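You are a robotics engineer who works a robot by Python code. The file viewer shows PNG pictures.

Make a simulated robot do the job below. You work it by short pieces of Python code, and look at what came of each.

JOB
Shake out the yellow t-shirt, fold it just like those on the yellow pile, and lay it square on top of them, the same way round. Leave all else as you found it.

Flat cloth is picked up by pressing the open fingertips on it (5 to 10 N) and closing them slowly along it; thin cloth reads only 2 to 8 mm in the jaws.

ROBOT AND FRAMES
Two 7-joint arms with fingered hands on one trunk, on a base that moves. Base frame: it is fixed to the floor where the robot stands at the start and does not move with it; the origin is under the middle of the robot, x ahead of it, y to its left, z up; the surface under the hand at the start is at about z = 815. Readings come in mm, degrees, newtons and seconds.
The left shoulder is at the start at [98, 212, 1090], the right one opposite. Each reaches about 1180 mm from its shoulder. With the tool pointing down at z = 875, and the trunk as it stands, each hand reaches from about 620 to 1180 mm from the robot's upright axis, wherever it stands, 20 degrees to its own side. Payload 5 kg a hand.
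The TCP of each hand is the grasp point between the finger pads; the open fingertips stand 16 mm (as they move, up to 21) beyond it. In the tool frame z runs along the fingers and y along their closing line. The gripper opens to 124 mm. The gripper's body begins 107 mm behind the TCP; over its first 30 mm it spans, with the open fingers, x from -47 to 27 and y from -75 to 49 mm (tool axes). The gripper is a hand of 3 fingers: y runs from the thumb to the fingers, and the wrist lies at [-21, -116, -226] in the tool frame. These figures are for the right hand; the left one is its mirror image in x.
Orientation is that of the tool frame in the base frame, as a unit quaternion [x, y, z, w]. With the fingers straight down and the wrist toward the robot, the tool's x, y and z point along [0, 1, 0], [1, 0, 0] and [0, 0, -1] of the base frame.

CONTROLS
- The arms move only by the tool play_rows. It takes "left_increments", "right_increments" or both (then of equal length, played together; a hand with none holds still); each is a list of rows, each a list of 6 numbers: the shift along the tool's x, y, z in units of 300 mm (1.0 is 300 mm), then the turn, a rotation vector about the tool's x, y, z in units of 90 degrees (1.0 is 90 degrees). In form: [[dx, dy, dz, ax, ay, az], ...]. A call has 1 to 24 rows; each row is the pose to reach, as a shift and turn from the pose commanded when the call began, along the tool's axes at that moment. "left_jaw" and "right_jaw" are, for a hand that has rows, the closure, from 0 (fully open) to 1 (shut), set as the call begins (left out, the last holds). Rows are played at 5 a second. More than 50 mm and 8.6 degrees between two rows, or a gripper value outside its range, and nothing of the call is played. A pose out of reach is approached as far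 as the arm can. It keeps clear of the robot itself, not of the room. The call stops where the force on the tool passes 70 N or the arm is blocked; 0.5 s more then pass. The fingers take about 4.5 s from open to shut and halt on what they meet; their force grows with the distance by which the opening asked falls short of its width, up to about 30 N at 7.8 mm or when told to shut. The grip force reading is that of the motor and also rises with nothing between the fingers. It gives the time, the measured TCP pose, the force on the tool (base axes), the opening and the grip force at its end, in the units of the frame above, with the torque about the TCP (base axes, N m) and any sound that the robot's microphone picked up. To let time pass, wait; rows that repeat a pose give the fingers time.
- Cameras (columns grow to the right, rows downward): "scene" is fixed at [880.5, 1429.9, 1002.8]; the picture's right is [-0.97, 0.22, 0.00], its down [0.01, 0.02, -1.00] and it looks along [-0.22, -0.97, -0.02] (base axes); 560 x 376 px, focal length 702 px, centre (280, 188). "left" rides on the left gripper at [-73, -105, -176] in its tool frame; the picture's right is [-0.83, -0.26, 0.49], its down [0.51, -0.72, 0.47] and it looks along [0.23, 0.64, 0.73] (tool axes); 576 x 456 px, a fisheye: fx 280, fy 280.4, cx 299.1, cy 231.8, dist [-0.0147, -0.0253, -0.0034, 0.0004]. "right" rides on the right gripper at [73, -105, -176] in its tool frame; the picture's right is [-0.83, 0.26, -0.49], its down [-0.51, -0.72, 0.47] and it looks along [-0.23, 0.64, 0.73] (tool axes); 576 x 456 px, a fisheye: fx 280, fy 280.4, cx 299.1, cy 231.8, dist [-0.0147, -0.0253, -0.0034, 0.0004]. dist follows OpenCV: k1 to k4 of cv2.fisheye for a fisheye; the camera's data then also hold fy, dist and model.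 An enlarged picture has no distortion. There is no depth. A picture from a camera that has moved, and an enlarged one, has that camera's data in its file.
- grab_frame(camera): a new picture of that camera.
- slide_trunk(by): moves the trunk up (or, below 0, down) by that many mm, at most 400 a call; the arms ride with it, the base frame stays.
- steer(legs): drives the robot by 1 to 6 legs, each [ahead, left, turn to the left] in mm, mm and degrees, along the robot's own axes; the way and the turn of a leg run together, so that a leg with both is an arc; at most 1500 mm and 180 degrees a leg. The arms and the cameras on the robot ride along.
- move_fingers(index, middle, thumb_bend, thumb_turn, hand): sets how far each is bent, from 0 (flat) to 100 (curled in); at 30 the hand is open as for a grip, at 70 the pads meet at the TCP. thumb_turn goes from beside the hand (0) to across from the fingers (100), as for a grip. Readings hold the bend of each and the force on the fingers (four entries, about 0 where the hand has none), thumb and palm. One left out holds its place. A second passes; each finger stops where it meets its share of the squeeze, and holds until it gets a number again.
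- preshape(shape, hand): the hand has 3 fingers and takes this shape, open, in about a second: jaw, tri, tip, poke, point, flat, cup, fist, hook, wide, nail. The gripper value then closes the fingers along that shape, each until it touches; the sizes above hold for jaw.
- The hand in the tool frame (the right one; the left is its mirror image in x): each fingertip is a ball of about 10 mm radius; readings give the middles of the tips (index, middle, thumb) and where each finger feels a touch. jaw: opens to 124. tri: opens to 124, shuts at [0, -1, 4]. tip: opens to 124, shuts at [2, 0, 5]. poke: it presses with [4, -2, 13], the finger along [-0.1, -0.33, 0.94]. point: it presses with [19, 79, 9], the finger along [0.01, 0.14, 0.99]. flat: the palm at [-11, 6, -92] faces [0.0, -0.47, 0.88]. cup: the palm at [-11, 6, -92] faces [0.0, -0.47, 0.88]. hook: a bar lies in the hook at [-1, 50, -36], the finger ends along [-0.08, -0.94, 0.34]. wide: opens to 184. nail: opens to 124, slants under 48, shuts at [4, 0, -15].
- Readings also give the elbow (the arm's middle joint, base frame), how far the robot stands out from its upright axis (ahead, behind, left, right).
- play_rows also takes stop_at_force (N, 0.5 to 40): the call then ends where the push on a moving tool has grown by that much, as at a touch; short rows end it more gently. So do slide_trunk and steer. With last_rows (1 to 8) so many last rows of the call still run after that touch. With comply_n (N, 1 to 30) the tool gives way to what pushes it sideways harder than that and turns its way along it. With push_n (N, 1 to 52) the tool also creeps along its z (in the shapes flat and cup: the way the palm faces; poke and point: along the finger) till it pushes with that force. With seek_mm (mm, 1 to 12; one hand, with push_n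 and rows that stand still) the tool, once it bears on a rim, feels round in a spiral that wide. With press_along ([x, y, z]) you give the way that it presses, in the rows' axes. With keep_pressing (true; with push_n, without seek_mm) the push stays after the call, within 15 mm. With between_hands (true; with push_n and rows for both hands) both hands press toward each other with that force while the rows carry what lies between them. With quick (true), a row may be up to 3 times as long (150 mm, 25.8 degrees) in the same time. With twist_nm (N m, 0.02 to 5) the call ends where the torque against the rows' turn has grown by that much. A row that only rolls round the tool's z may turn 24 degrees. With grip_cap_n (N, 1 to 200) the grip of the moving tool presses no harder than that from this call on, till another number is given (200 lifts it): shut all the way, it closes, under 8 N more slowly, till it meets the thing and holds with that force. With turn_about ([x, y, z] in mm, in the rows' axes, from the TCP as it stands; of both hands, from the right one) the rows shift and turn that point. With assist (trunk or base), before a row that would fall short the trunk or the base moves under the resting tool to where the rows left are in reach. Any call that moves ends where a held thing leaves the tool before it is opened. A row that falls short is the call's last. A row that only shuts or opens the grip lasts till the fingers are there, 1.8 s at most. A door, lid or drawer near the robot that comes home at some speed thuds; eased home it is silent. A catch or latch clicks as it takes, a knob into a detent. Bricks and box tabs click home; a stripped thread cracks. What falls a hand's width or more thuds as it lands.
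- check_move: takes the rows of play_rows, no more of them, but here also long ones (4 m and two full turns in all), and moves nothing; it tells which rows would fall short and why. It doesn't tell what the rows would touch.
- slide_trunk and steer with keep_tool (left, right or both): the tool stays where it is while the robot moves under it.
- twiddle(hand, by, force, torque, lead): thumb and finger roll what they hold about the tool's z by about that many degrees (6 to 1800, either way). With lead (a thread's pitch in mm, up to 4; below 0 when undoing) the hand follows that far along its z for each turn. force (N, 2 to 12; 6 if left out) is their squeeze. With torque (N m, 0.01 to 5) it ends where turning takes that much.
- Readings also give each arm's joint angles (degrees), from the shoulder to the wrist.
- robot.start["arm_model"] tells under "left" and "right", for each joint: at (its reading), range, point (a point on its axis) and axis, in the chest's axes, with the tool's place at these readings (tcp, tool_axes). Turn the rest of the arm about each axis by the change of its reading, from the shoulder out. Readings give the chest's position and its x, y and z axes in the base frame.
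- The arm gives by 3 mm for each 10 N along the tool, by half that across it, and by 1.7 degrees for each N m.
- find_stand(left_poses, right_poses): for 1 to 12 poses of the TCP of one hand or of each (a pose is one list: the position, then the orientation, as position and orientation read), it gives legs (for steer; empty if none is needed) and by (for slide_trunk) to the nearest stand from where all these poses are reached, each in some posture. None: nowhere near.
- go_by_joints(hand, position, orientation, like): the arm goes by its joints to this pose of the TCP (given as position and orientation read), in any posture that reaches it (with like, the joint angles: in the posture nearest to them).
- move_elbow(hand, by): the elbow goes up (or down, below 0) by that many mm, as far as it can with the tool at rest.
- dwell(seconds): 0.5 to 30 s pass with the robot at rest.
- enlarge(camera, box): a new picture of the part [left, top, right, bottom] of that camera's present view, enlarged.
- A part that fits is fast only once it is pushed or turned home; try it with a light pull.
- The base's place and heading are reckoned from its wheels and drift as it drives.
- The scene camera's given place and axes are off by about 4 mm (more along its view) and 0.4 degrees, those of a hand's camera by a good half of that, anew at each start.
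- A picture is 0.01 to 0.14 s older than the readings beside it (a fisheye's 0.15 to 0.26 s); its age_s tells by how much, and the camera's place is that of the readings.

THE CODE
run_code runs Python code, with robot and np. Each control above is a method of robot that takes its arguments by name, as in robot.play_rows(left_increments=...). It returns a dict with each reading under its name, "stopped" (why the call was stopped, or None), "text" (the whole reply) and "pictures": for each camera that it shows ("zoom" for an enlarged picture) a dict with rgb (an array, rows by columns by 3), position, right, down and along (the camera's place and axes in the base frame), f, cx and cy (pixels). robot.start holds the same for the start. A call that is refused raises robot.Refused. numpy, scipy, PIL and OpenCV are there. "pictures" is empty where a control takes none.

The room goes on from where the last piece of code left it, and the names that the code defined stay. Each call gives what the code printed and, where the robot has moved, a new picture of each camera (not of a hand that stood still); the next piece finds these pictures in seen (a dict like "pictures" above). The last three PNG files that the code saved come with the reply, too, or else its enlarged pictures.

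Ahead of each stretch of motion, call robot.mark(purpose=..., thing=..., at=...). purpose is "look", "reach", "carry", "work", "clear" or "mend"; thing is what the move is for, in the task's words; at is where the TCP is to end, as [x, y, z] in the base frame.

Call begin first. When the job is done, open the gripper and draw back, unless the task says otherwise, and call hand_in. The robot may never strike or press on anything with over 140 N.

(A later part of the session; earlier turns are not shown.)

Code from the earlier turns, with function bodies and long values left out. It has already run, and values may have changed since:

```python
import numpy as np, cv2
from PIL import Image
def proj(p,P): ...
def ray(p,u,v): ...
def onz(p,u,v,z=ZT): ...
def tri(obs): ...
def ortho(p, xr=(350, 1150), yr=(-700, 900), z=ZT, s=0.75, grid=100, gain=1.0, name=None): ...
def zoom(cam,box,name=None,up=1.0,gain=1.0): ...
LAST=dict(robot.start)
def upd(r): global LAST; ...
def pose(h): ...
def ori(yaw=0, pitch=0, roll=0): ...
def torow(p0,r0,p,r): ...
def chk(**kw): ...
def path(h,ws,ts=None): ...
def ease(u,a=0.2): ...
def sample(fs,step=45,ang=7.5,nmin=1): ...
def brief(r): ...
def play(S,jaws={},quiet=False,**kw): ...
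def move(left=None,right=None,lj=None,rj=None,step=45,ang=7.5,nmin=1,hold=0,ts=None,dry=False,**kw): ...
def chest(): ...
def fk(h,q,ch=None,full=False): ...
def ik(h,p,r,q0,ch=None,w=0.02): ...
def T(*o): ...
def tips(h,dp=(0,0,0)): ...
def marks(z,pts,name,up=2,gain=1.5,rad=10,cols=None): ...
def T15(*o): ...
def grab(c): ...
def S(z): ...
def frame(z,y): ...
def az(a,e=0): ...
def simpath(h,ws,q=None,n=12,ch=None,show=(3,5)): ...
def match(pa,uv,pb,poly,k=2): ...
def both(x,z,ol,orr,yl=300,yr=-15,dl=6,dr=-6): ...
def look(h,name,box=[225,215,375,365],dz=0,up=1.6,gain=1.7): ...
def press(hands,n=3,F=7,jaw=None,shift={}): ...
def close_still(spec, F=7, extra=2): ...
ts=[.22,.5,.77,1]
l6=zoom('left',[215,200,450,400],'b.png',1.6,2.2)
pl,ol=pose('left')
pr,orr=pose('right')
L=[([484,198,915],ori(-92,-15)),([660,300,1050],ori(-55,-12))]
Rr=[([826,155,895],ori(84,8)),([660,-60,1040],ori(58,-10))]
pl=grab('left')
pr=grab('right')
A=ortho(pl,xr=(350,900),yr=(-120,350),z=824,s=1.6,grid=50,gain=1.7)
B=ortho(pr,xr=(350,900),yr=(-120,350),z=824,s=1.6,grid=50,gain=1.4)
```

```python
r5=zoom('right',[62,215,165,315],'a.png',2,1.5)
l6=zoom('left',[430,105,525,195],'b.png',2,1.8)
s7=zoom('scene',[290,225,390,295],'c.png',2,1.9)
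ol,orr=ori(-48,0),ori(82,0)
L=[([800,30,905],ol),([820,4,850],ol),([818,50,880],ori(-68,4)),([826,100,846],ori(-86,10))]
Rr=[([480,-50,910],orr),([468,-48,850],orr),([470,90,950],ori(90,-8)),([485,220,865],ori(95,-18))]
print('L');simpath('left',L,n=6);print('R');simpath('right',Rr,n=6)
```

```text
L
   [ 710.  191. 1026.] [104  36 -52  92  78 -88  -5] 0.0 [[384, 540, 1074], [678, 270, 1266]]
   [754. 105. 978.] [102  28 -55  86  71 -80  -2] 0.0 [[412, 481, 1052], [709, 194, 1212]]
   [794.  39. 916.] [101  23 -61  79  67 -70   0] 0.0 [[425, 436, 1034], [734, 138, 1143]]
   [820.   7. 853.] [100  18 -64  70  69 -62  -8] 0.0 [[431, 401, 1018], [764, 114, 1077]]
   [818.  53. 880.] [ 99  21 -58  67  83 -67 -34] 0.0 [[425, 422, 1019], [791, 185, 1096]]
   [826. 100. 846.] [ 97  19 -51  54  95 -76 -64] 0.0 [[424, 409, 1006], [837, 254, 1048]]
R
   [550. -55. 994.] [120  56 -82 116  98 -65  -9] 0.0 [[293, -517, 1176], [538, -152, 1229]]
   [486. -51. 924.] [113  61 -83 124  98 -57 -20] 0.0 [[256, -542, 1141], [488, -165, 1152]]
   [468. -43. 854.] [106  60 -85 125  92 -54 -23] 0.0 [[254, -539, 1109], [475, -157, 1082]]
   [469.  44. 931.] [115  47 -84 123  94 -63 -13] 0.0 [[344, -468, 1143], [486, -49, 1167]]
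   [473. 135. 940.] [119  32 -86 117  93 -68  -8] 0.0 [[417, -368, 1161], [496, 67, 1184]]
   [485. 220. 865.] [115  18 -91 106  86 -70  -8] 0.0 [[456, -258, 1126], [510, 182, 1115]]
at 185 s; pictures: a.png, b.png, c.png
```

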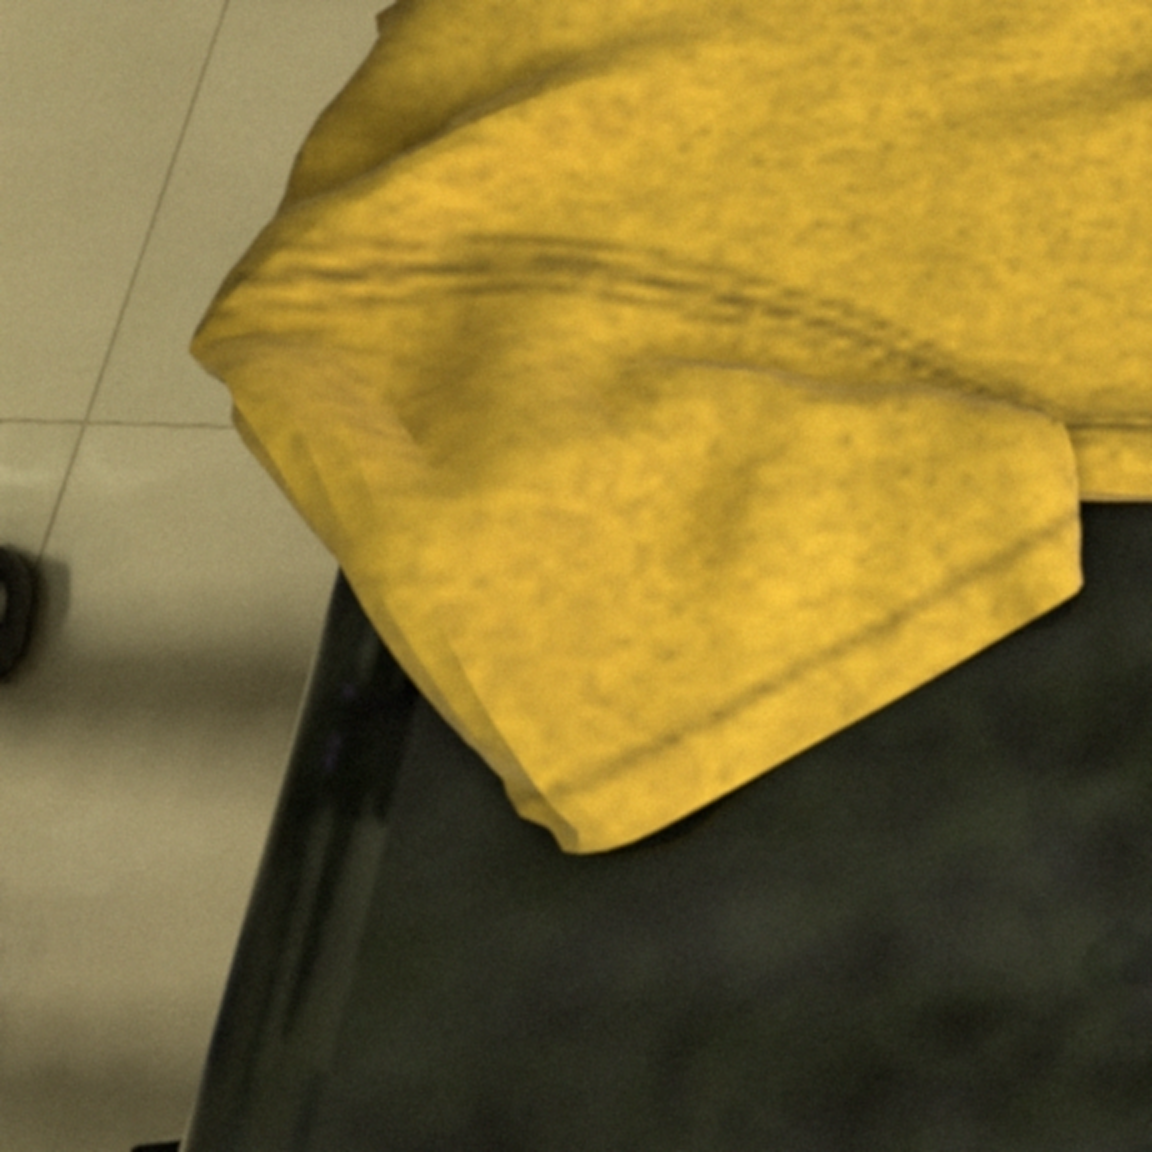

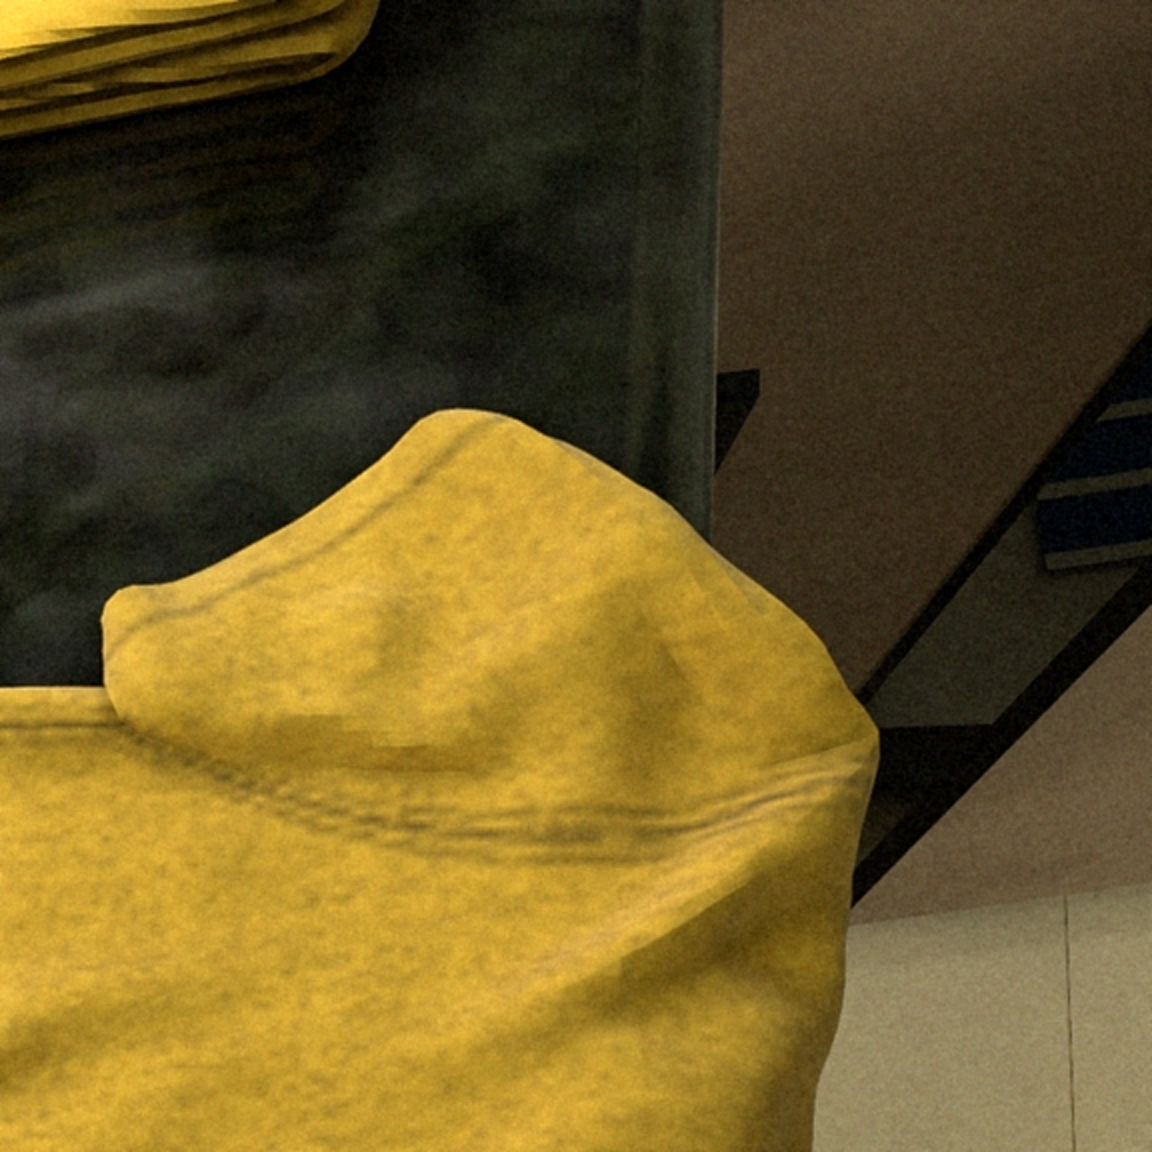

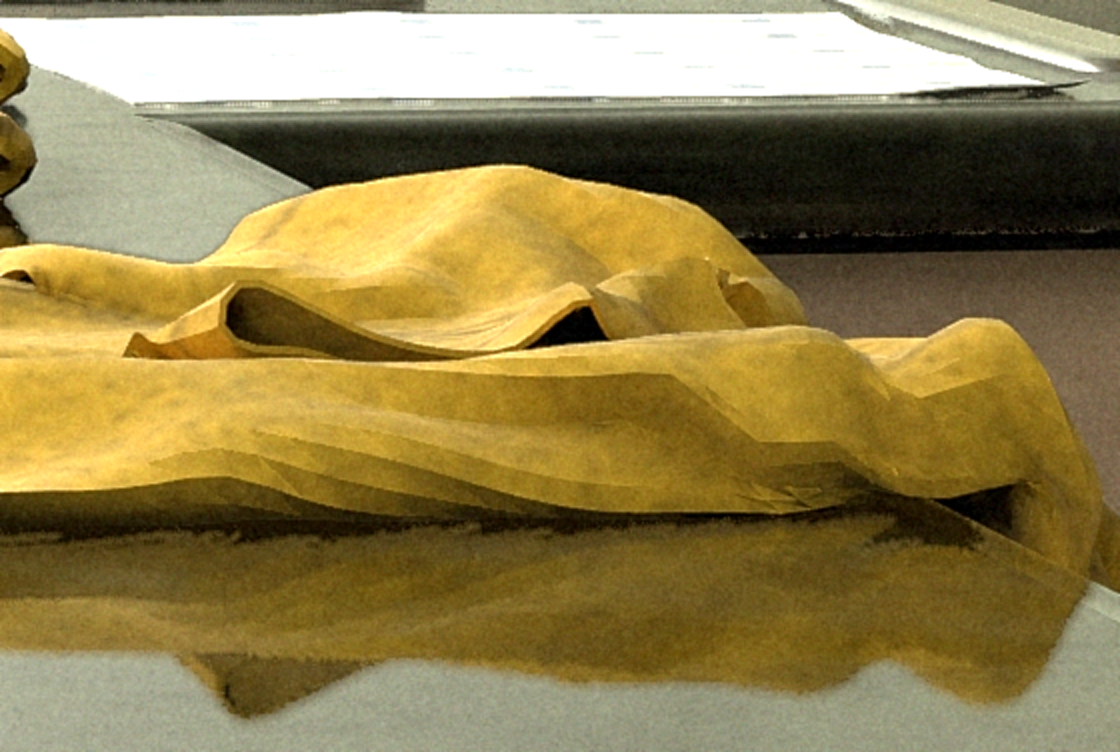

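```python
print(T((r5,578,850),(l6,455,410)),T((r5,578,850),(l6,455,410),(S(s7),505,165)))
L=[([805,20,905],ol),([822,3,850],ol)]
Rr=[([478,-52,915],orr),([464,-46,872],orr)]
robot.mark(purpose='reach',thing='yellow t-shirt (right cuff and hem corner)',at=[464,-46,834])
move(L,Rr,ts=[.78,1],dry=True)
r=move(L,Rr,ts=[.78,1],lj=0.67,rj=0.67)
l6=look('left','a.png',dz=18,gain=1.9);r5=look('right','b.png',dz=30,gain=1.5)
```

```text
(array([468.3, -52.5, 832.8]), array([3.5, 3.5])) (array([454.4, -47.9, 833.7]), array([11.2, 17.9, 28.8]))
16 rows: every row is in reach
left fingertips at the last pose, as now bent (base frame): [[837.0, -23.0, 844.0], [855.0, -7.0, 844.0], [802.0, 27.0, 845.0]]
right fingertips at the last pose, as now bent (base frame): [[460.0, -14.0, 867.0], [483.0, -16.0, 867.0], [459.0, -78.0, 868.0]]
t 188.4 stopped None
 left p[823.0, 4.4, 849.1] F[0.5, 0.1, 0.3] gap 38.5 grip 0.0 ff[0.0, 0.1, 0.0, 0.0, 0.1, 0.0] j[96, 16, -58, 70, 61, -66, -5] el[426, 383, 993]
 right p[463.6, -45.8, 872.5] F[-0.1, 0.2, -0.5] gap 42.2 grip 0.1 ff[0.0, 0.1, 0.0, 0.0, 0.0, 0.0] j[108, 62, -86, 126, 94, -53, -22] el[246, -546, 1119] 
 [-89.4, 67.8, -0.3] [-23.2, 68.8, 1185.4] ["left joints allow a turn about the tool's z of: [60.0, -140.0]", "right joints allow a turn about the tool's z of: [160.0, -180.0]", 'stops so far: 1']
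at 188 s; pictures: scene, right, left, a.png, b.png
```

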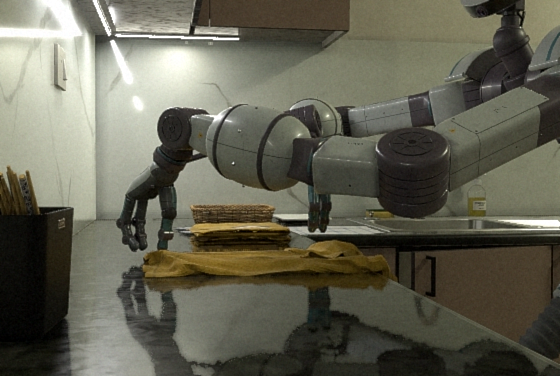

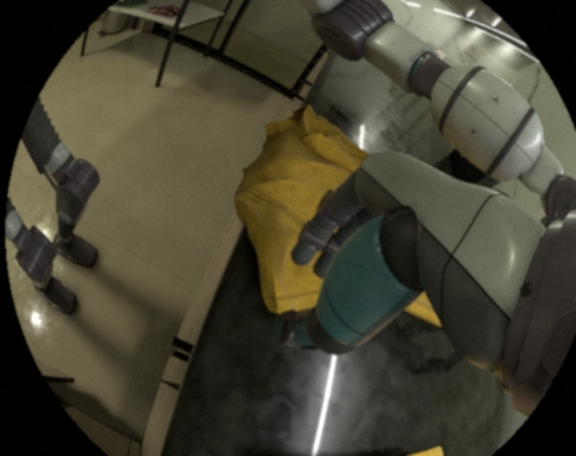

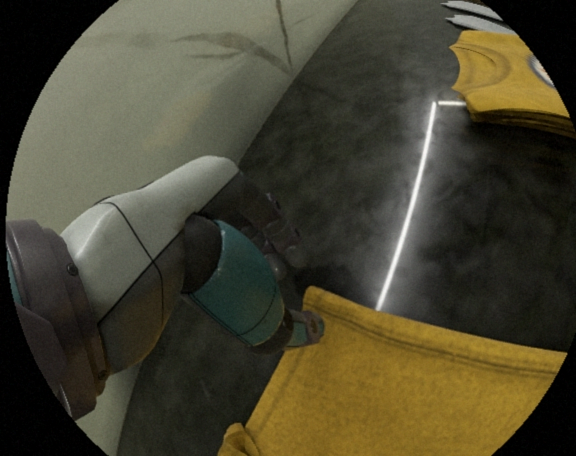

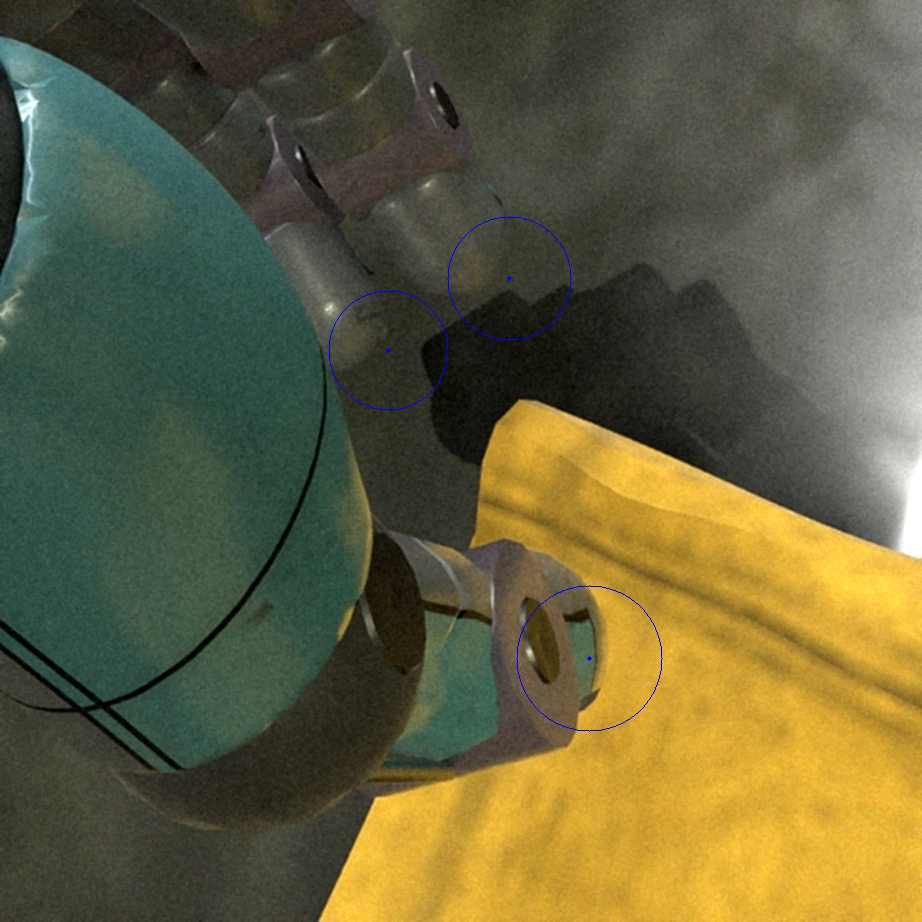

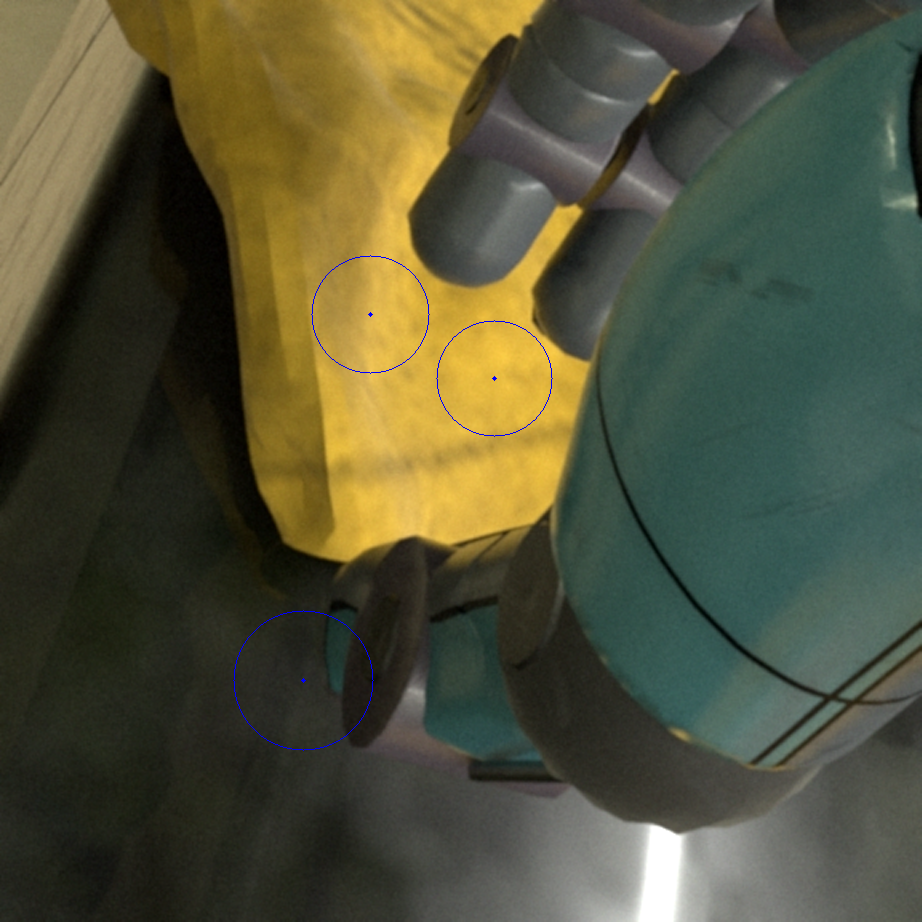

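```python
r=move([([821,4,834],ol)],[([464,-47,837],orr)],step=12,quiet=True)
r=press(['left','right'],n=3)
r=close_still({'left':'thumb','right':'fingers'})
l6=zoom('left',[235,225,365,355],'a.png',1.5,2.0);r5=zoom('right',[235,225,365,355],'b.png',1.5,1.5)
```

```text
t 190.7 stopped None
 left p[820.6, 4.0, 835.0] F[0.7, 0.6, 7.7] gap 40.8 grip 0.0 ff[0.0, 0.1, 0.0, 0.0, 0.0, 0.0] j[95, 16, -58, 70, 60, -65, -5] el[422, 383, 984]
 right p[463.5, -47.2, 829.2] F[0.6, -0.1, 1.1] gap 42.2 grip 0.0 ff[0.0, 0.1, 0.1, 0.1, 0.1, 0.0] j[104, 61, -87, 125, 91, -50, -24] el[245, -545, 1100] 
 [-89.4, 67.8, -0.3] [-23.8, 69.3, 1185.6] ["left joints allow a turn about the tool's z of: [60.0, -140.0]", "right joints allow a turn about the tool's z of: [160.0, -180.0]", 'stops so far: 1']
[[-8.4, 29.5, 4.7], [16.2, 30.0, 5.3], [-0.6, -31.0, 3.8]] [[8.2, 29.9, 5.3], [-16.0, 29.9, 3.9], [-0.5, -30.1, 2.8]]
t 193.4 stopped None
 left p[808.1, 17.7, 834.7] F[-0.7, 0.8, 5.6] gap 0.0 grip 29.7 ff[0.0, 0.5, 0.0, 0.1, 0.0, 0.0] j[94, 18, -57, 74, 60, -66, -4] el[415, 401, 978]
 right p[468.4, -21.2, 829.0] F[1.4, -0.2, 5.9] gap 0.0 grip 30.0 ff[0.1, 0.0, 0.1, 0.0, 0.0, 0.1] j[104, 58, -86, 124, 88, -50, -20] el[266, -529, 1093] 
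 [-89.4, 67.8, -0.3] [-23.8, 69.4, 1185.6] ["left joints allow a turn about the tool's z of: [70.0, -150.0]", "right joints allow a turn about the tool's z of: [160.0, -180.0]", 'stops so far: 1']
[[-8.9, 3.1, 4.5], [17.7, 0.8, 5.2], [1.8, -6.6, 3.2]] [[9.8, 6.2, 5.9], [-15.1, 0.1, 3.3], [0.4, -10.1, 4.7]]
at 194 s; pictures: scene, right, left, a.png, b.png
```

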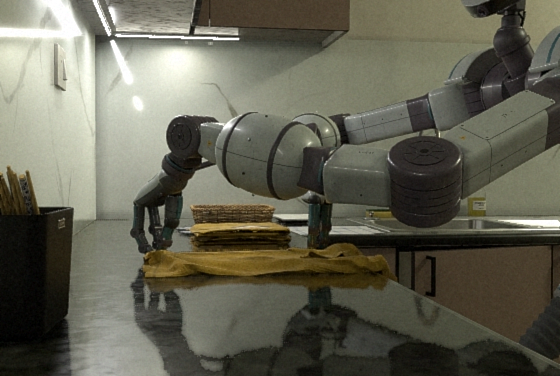

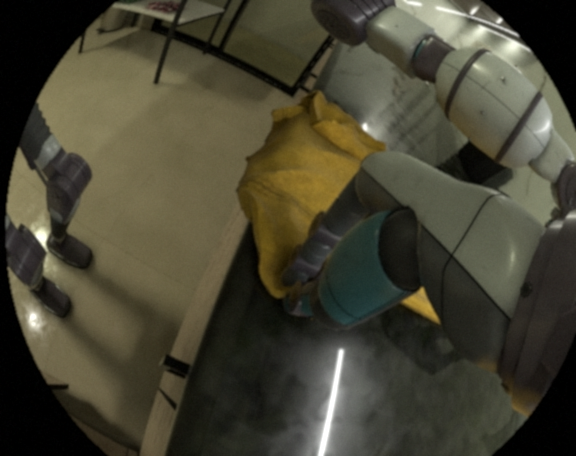

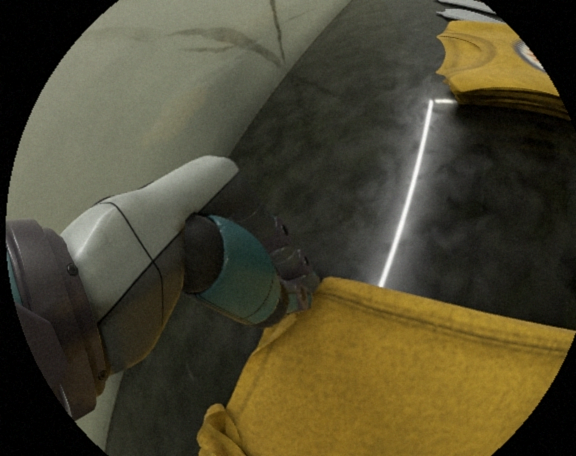

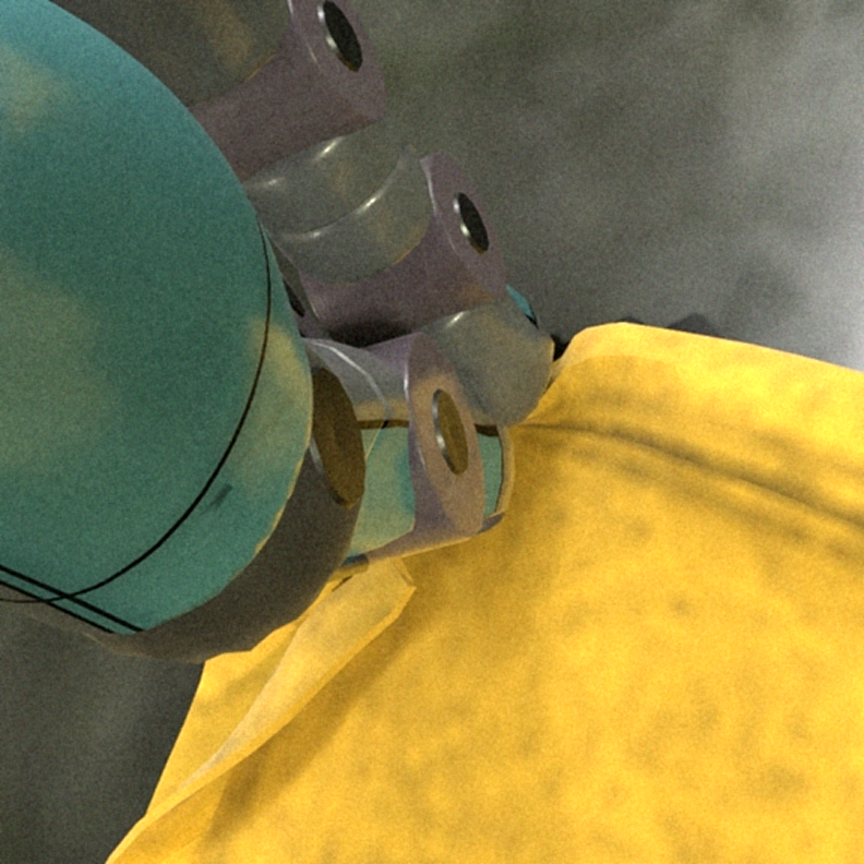

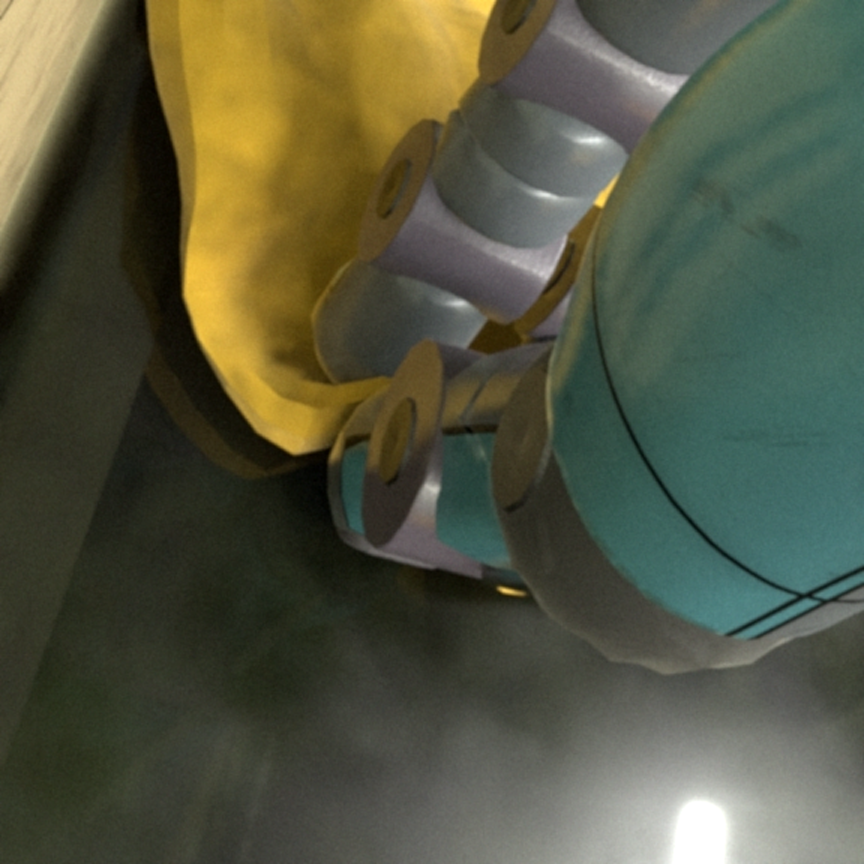

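```python
robot.mark(purpose='work',thing='yellow t-shirt (fold the right side in)',at=[485,215,862])
r=move([([812,16,864],ori(-56,0))],[([468,-24,880],ori(84,0))],step=20);print(LAST['left_fingertips'],LAST['right_fingertips'])
l6=zoom('left',[215,225,385,395],'a.png',1.5,2.0);r5=zoom('right',[215,205,385,375],'b.png',1.5,1.5)
s5=zoom('scene',[125,205,215,280],'c.png',1.6,1.9)
```

```text
t 195.1 stopped None
 left p[812.3, 16.7, 861.1] F[0.3, 0.3, -0.2] gap 0.0 grip 30.3 ff[0.1, 0.0, 0.1, 0.1, 0.0, 0.0] j[96, 17, -56, 71, 67, -69, -14] el[425, 392, 996]
 right p[467.6, -24.0, 876.7] F[-0.1, 0.0, -0.5] gap 0.0 grip 29.6 ff[0.1, 0.1, 0.0, 0.0, 0.0, 0.0] j[107, 58, -83, 125, 93, -55, -21] el[268, -530, 1110] 
 [-89.4, 67.8, -0.3] [-22.9, 69.2, 1185.4] ["left joints allow a turn about the tool's z of: [60.0, -160.0]", "right joints allow a turn about the tool's z of: [160.0, -180.0]", 'stops so far: 1']
[[-8.9, 3.1, 4.5], [17.7, 0.8, 5.2], [1.8, -6.6, 3.2]] [[8.4, 5.9, 4.8], [-15.1, 0.1, 3.3], [-0.9, -9.8, 4.0]]
at 195 s; pictures: scene, right, left, a.png, b.png, c.png
```

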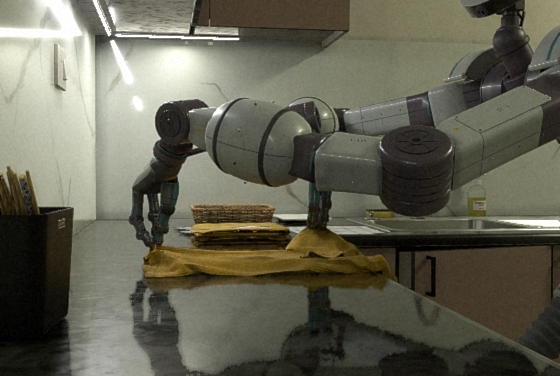

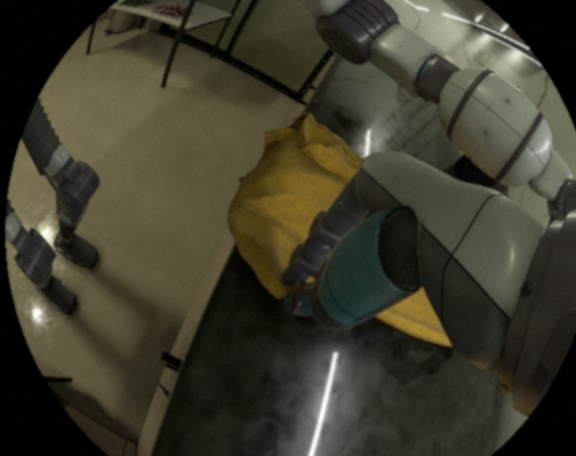

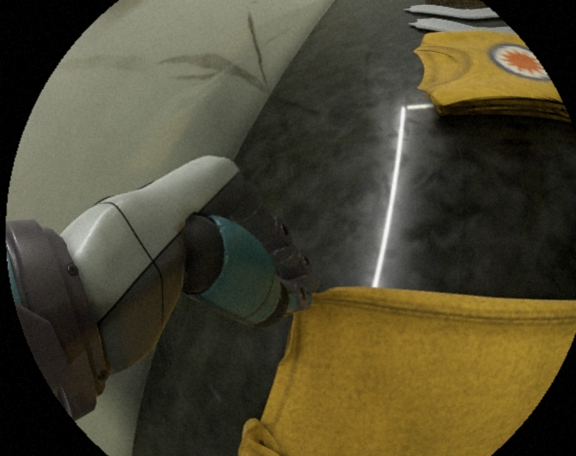

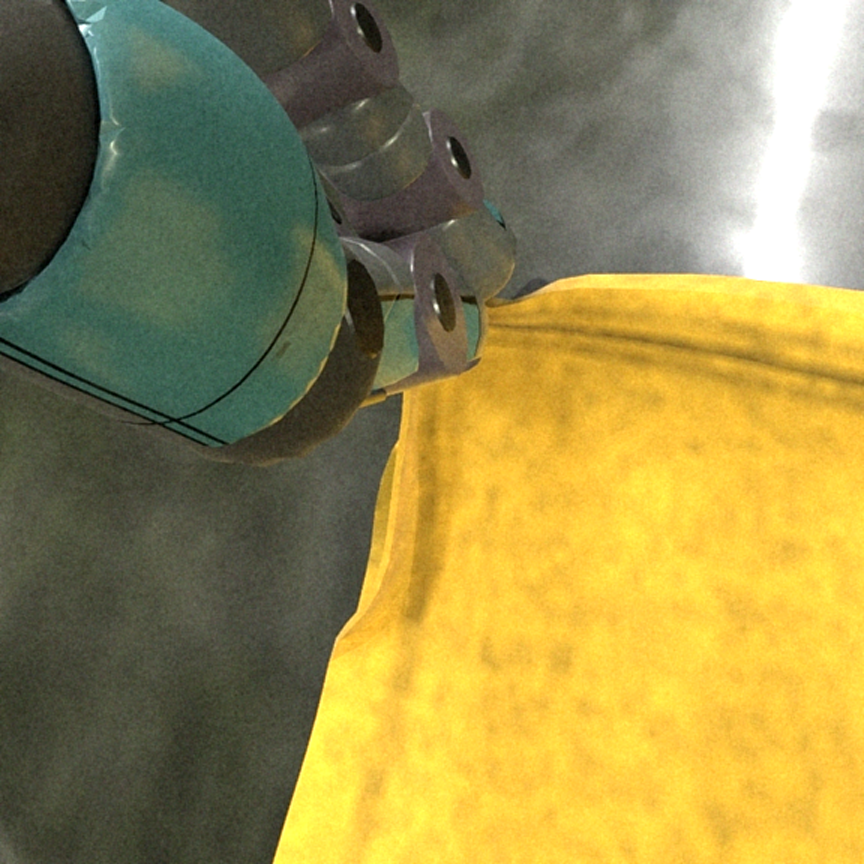

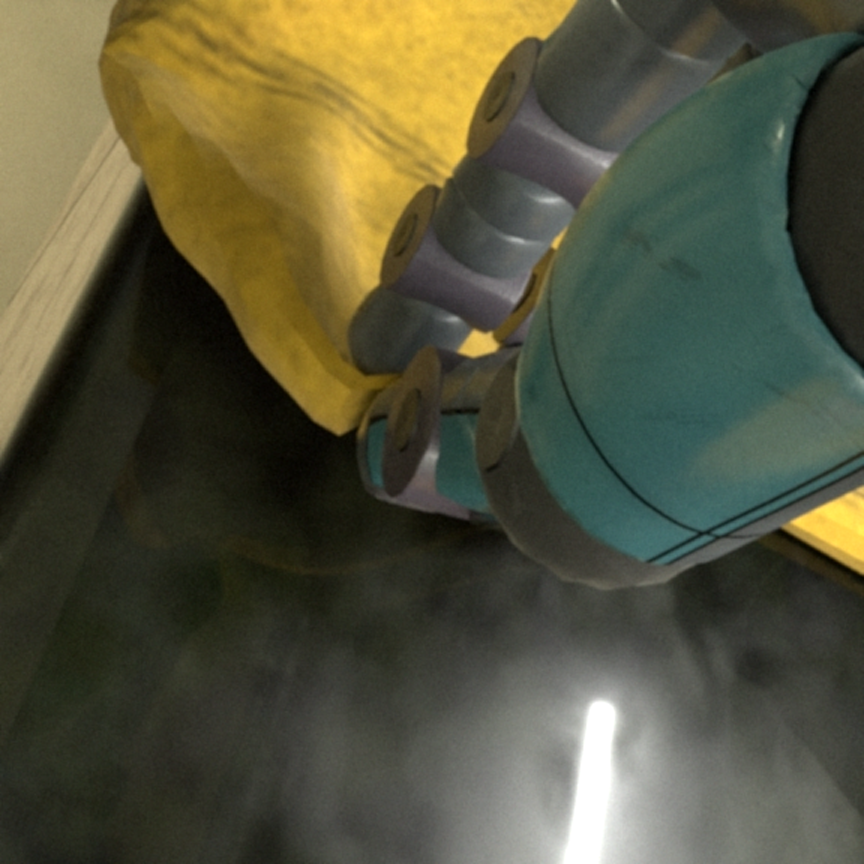

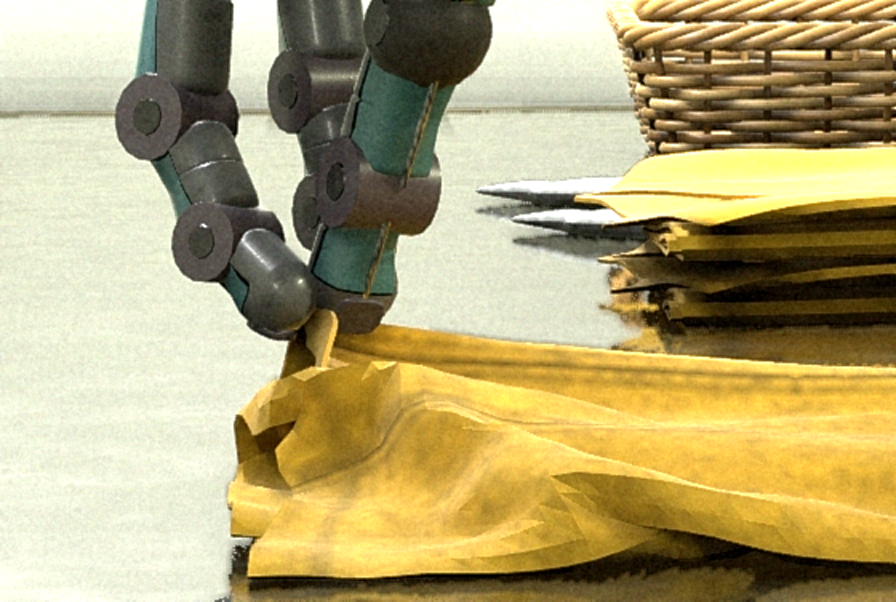

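```python
L=[([814,35,872],ori(-64,2)),([816,58,875],ori(-72,4)),([817,78,866],ori(-78,7)),([818,92,853],ori(-82,10))]
Rr=[([474,30,925],ori(88,-2)),([482,100,938],ori(92,-5)),([489,160,912],ori(96,-8)),([493,195,880],ori(98,-10))]
ts=[.28,.56,.82,1]
move(L,Rr,ts=ts,dry=True)
r=move(L,Rr,ts=ts,step=24)
pl=grab('left');pr=grab('right')
A=ortho(pl,xr=(350,900),yr=(-50,350),z=824,s=1.7,grid=50,gain=1.8)
B=ortho(pr,xr=(350,900),yr=(-50,350),z=824,s=1.7,grid=50,gain=1.5)
Image.fromarray(np.hstack([A,B])).save('a.png')
r5=zoom('right',[140,200,400,420],'b.png',1.6,1.6)
l6=zoom('left',[215,205,435,425],'c.png',1.5,2.0)
```

```text
8 rows: every row is in reach
left fingertips at the last pose, as now bent (base frame): [[810.0, 86.0, 848.0], [836.0, 92.0, 848.0], [819.0, 97.0, 848.0]]
right fingertips at the last pose, as now bent (base frame): [[483.0, 199.0, 875.0], [508.0, 197.0, 878.0], [495.0, 185.0, 878.0]]
t 198.5 stopped None
 left p[817.8, 90.8, 852.6] F[0.1, 0.2, 0.6] gap 0.0 grip 30.1 ff[0.1, 0.1, 0.0, 0.1, 0.0, 0.0] j[94, 19, -47, 60, 89, -75, -57] el[414, 413, 984]
 right p[493.2, 195.1, 880.5] F[0.0, -0.5, -0.3] gap 0.0 grip 29.9 ff[0.0, 0.0, 0.0, 0.1, 0.0, 0.0] j[115, 25, -88, 109, 91, -64, -16] el[439, -312, 1121] 
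 [-89.4, 67.7, -0.3] [-23.0, 68.9, 1184.8] ["left joints allow a turn about the tool's z of: [50.0, -70.0]", "right joints allow a turn about the tool's z of: [150.0, -90.0]", 'stops so far: 1']
at 199 s; pictures: scene, right, left, a.png, b.png, c.png
```

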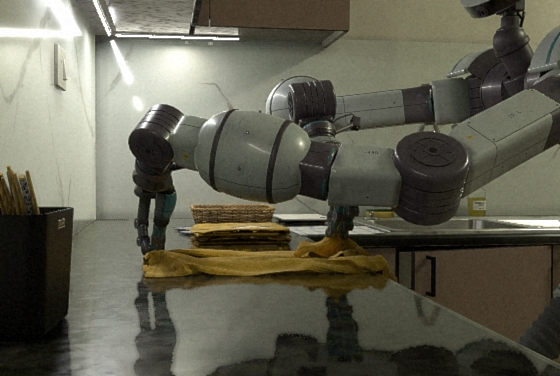

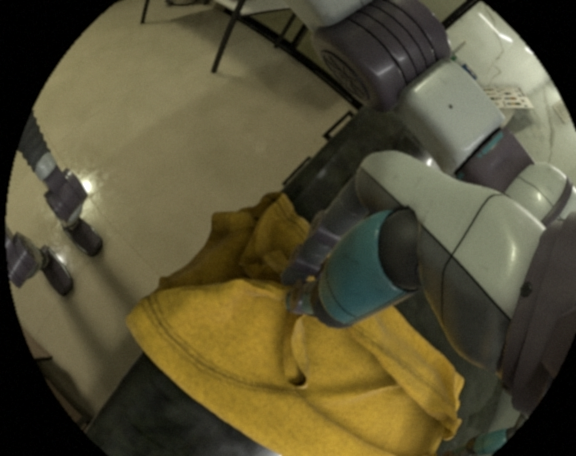

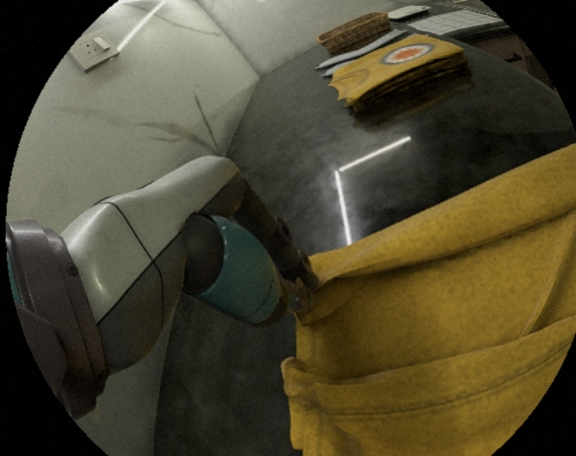

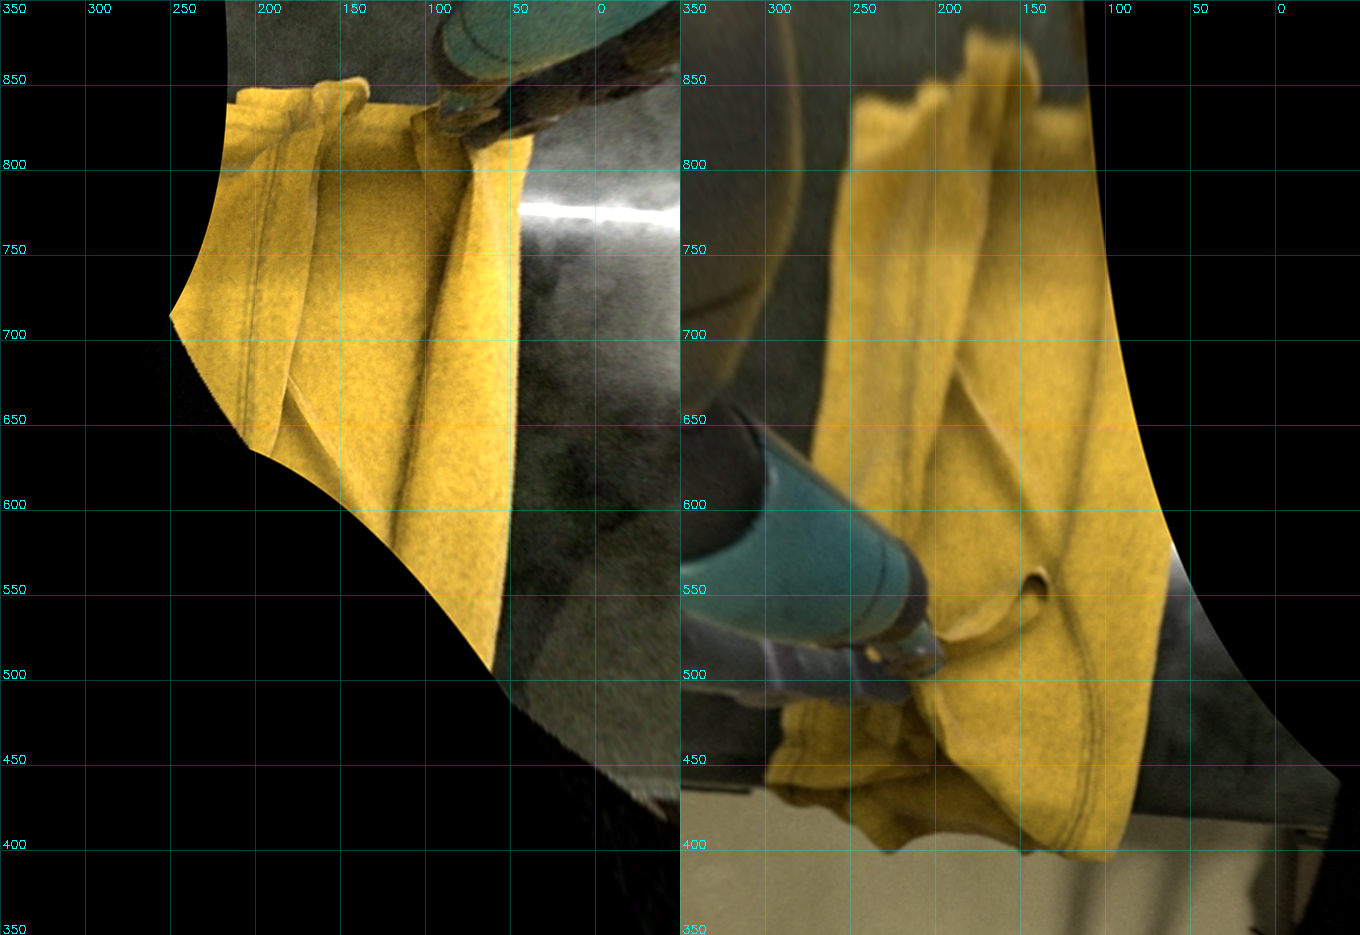

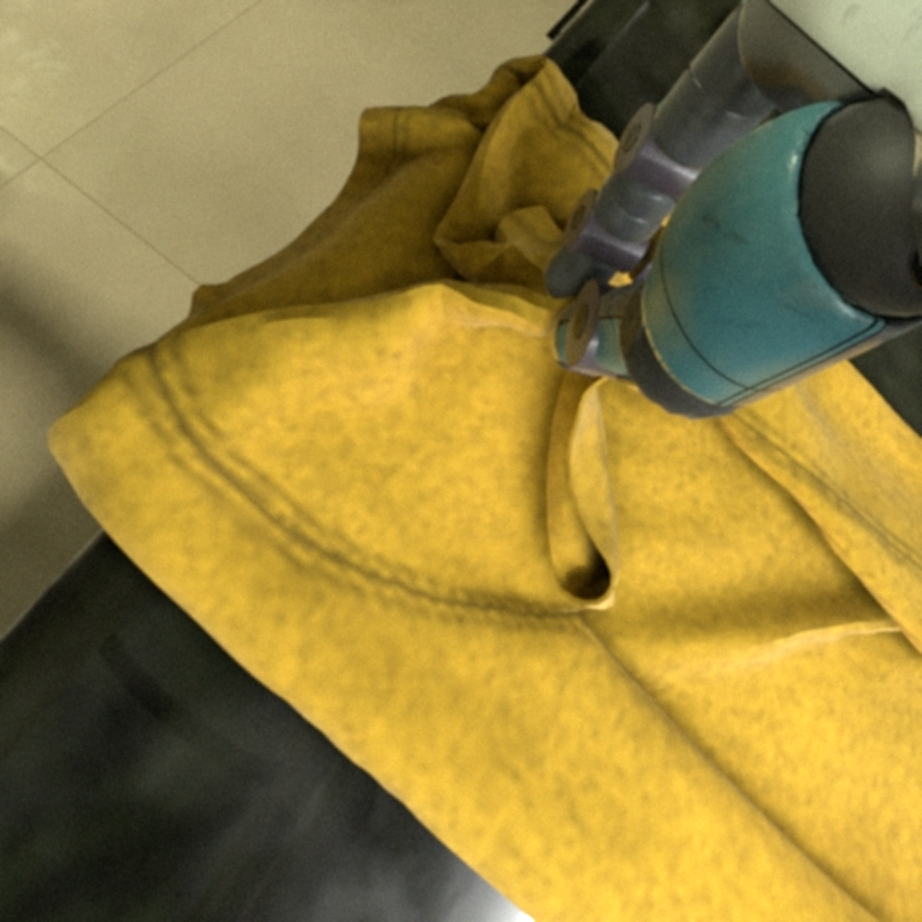

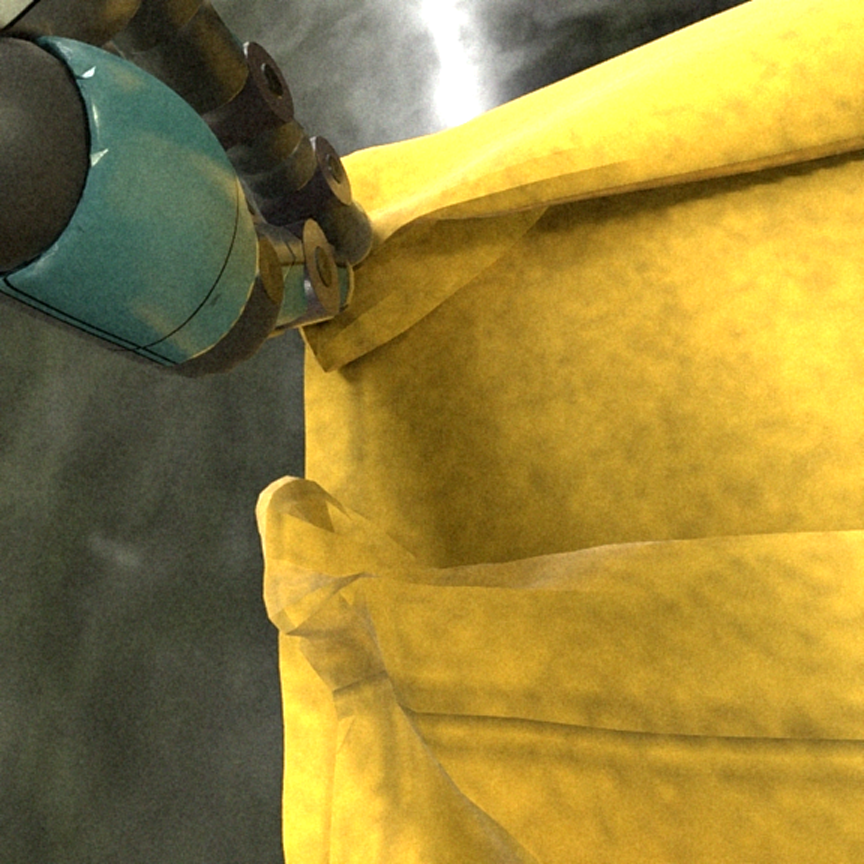

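```python
print(pose('left')[0], pose('right')[0])
pl=grab('left'); pr=grab('right'); ps=grab('scene')
from PIL import Image
Image.fromarray(pl['rgb']).resize((1152,912)).save('l.png')
Image.fromarray(pr['rgb']).resize((1152,912)).save('r.png')
Image.fromarray(ps['rgb']).resize((1120,752)).save('s.png')
```

```text
[817.8  90.8 852.6] [493.2 195.1 880.5]
at 199 s; pictures: l.png, r.png, s.png
```

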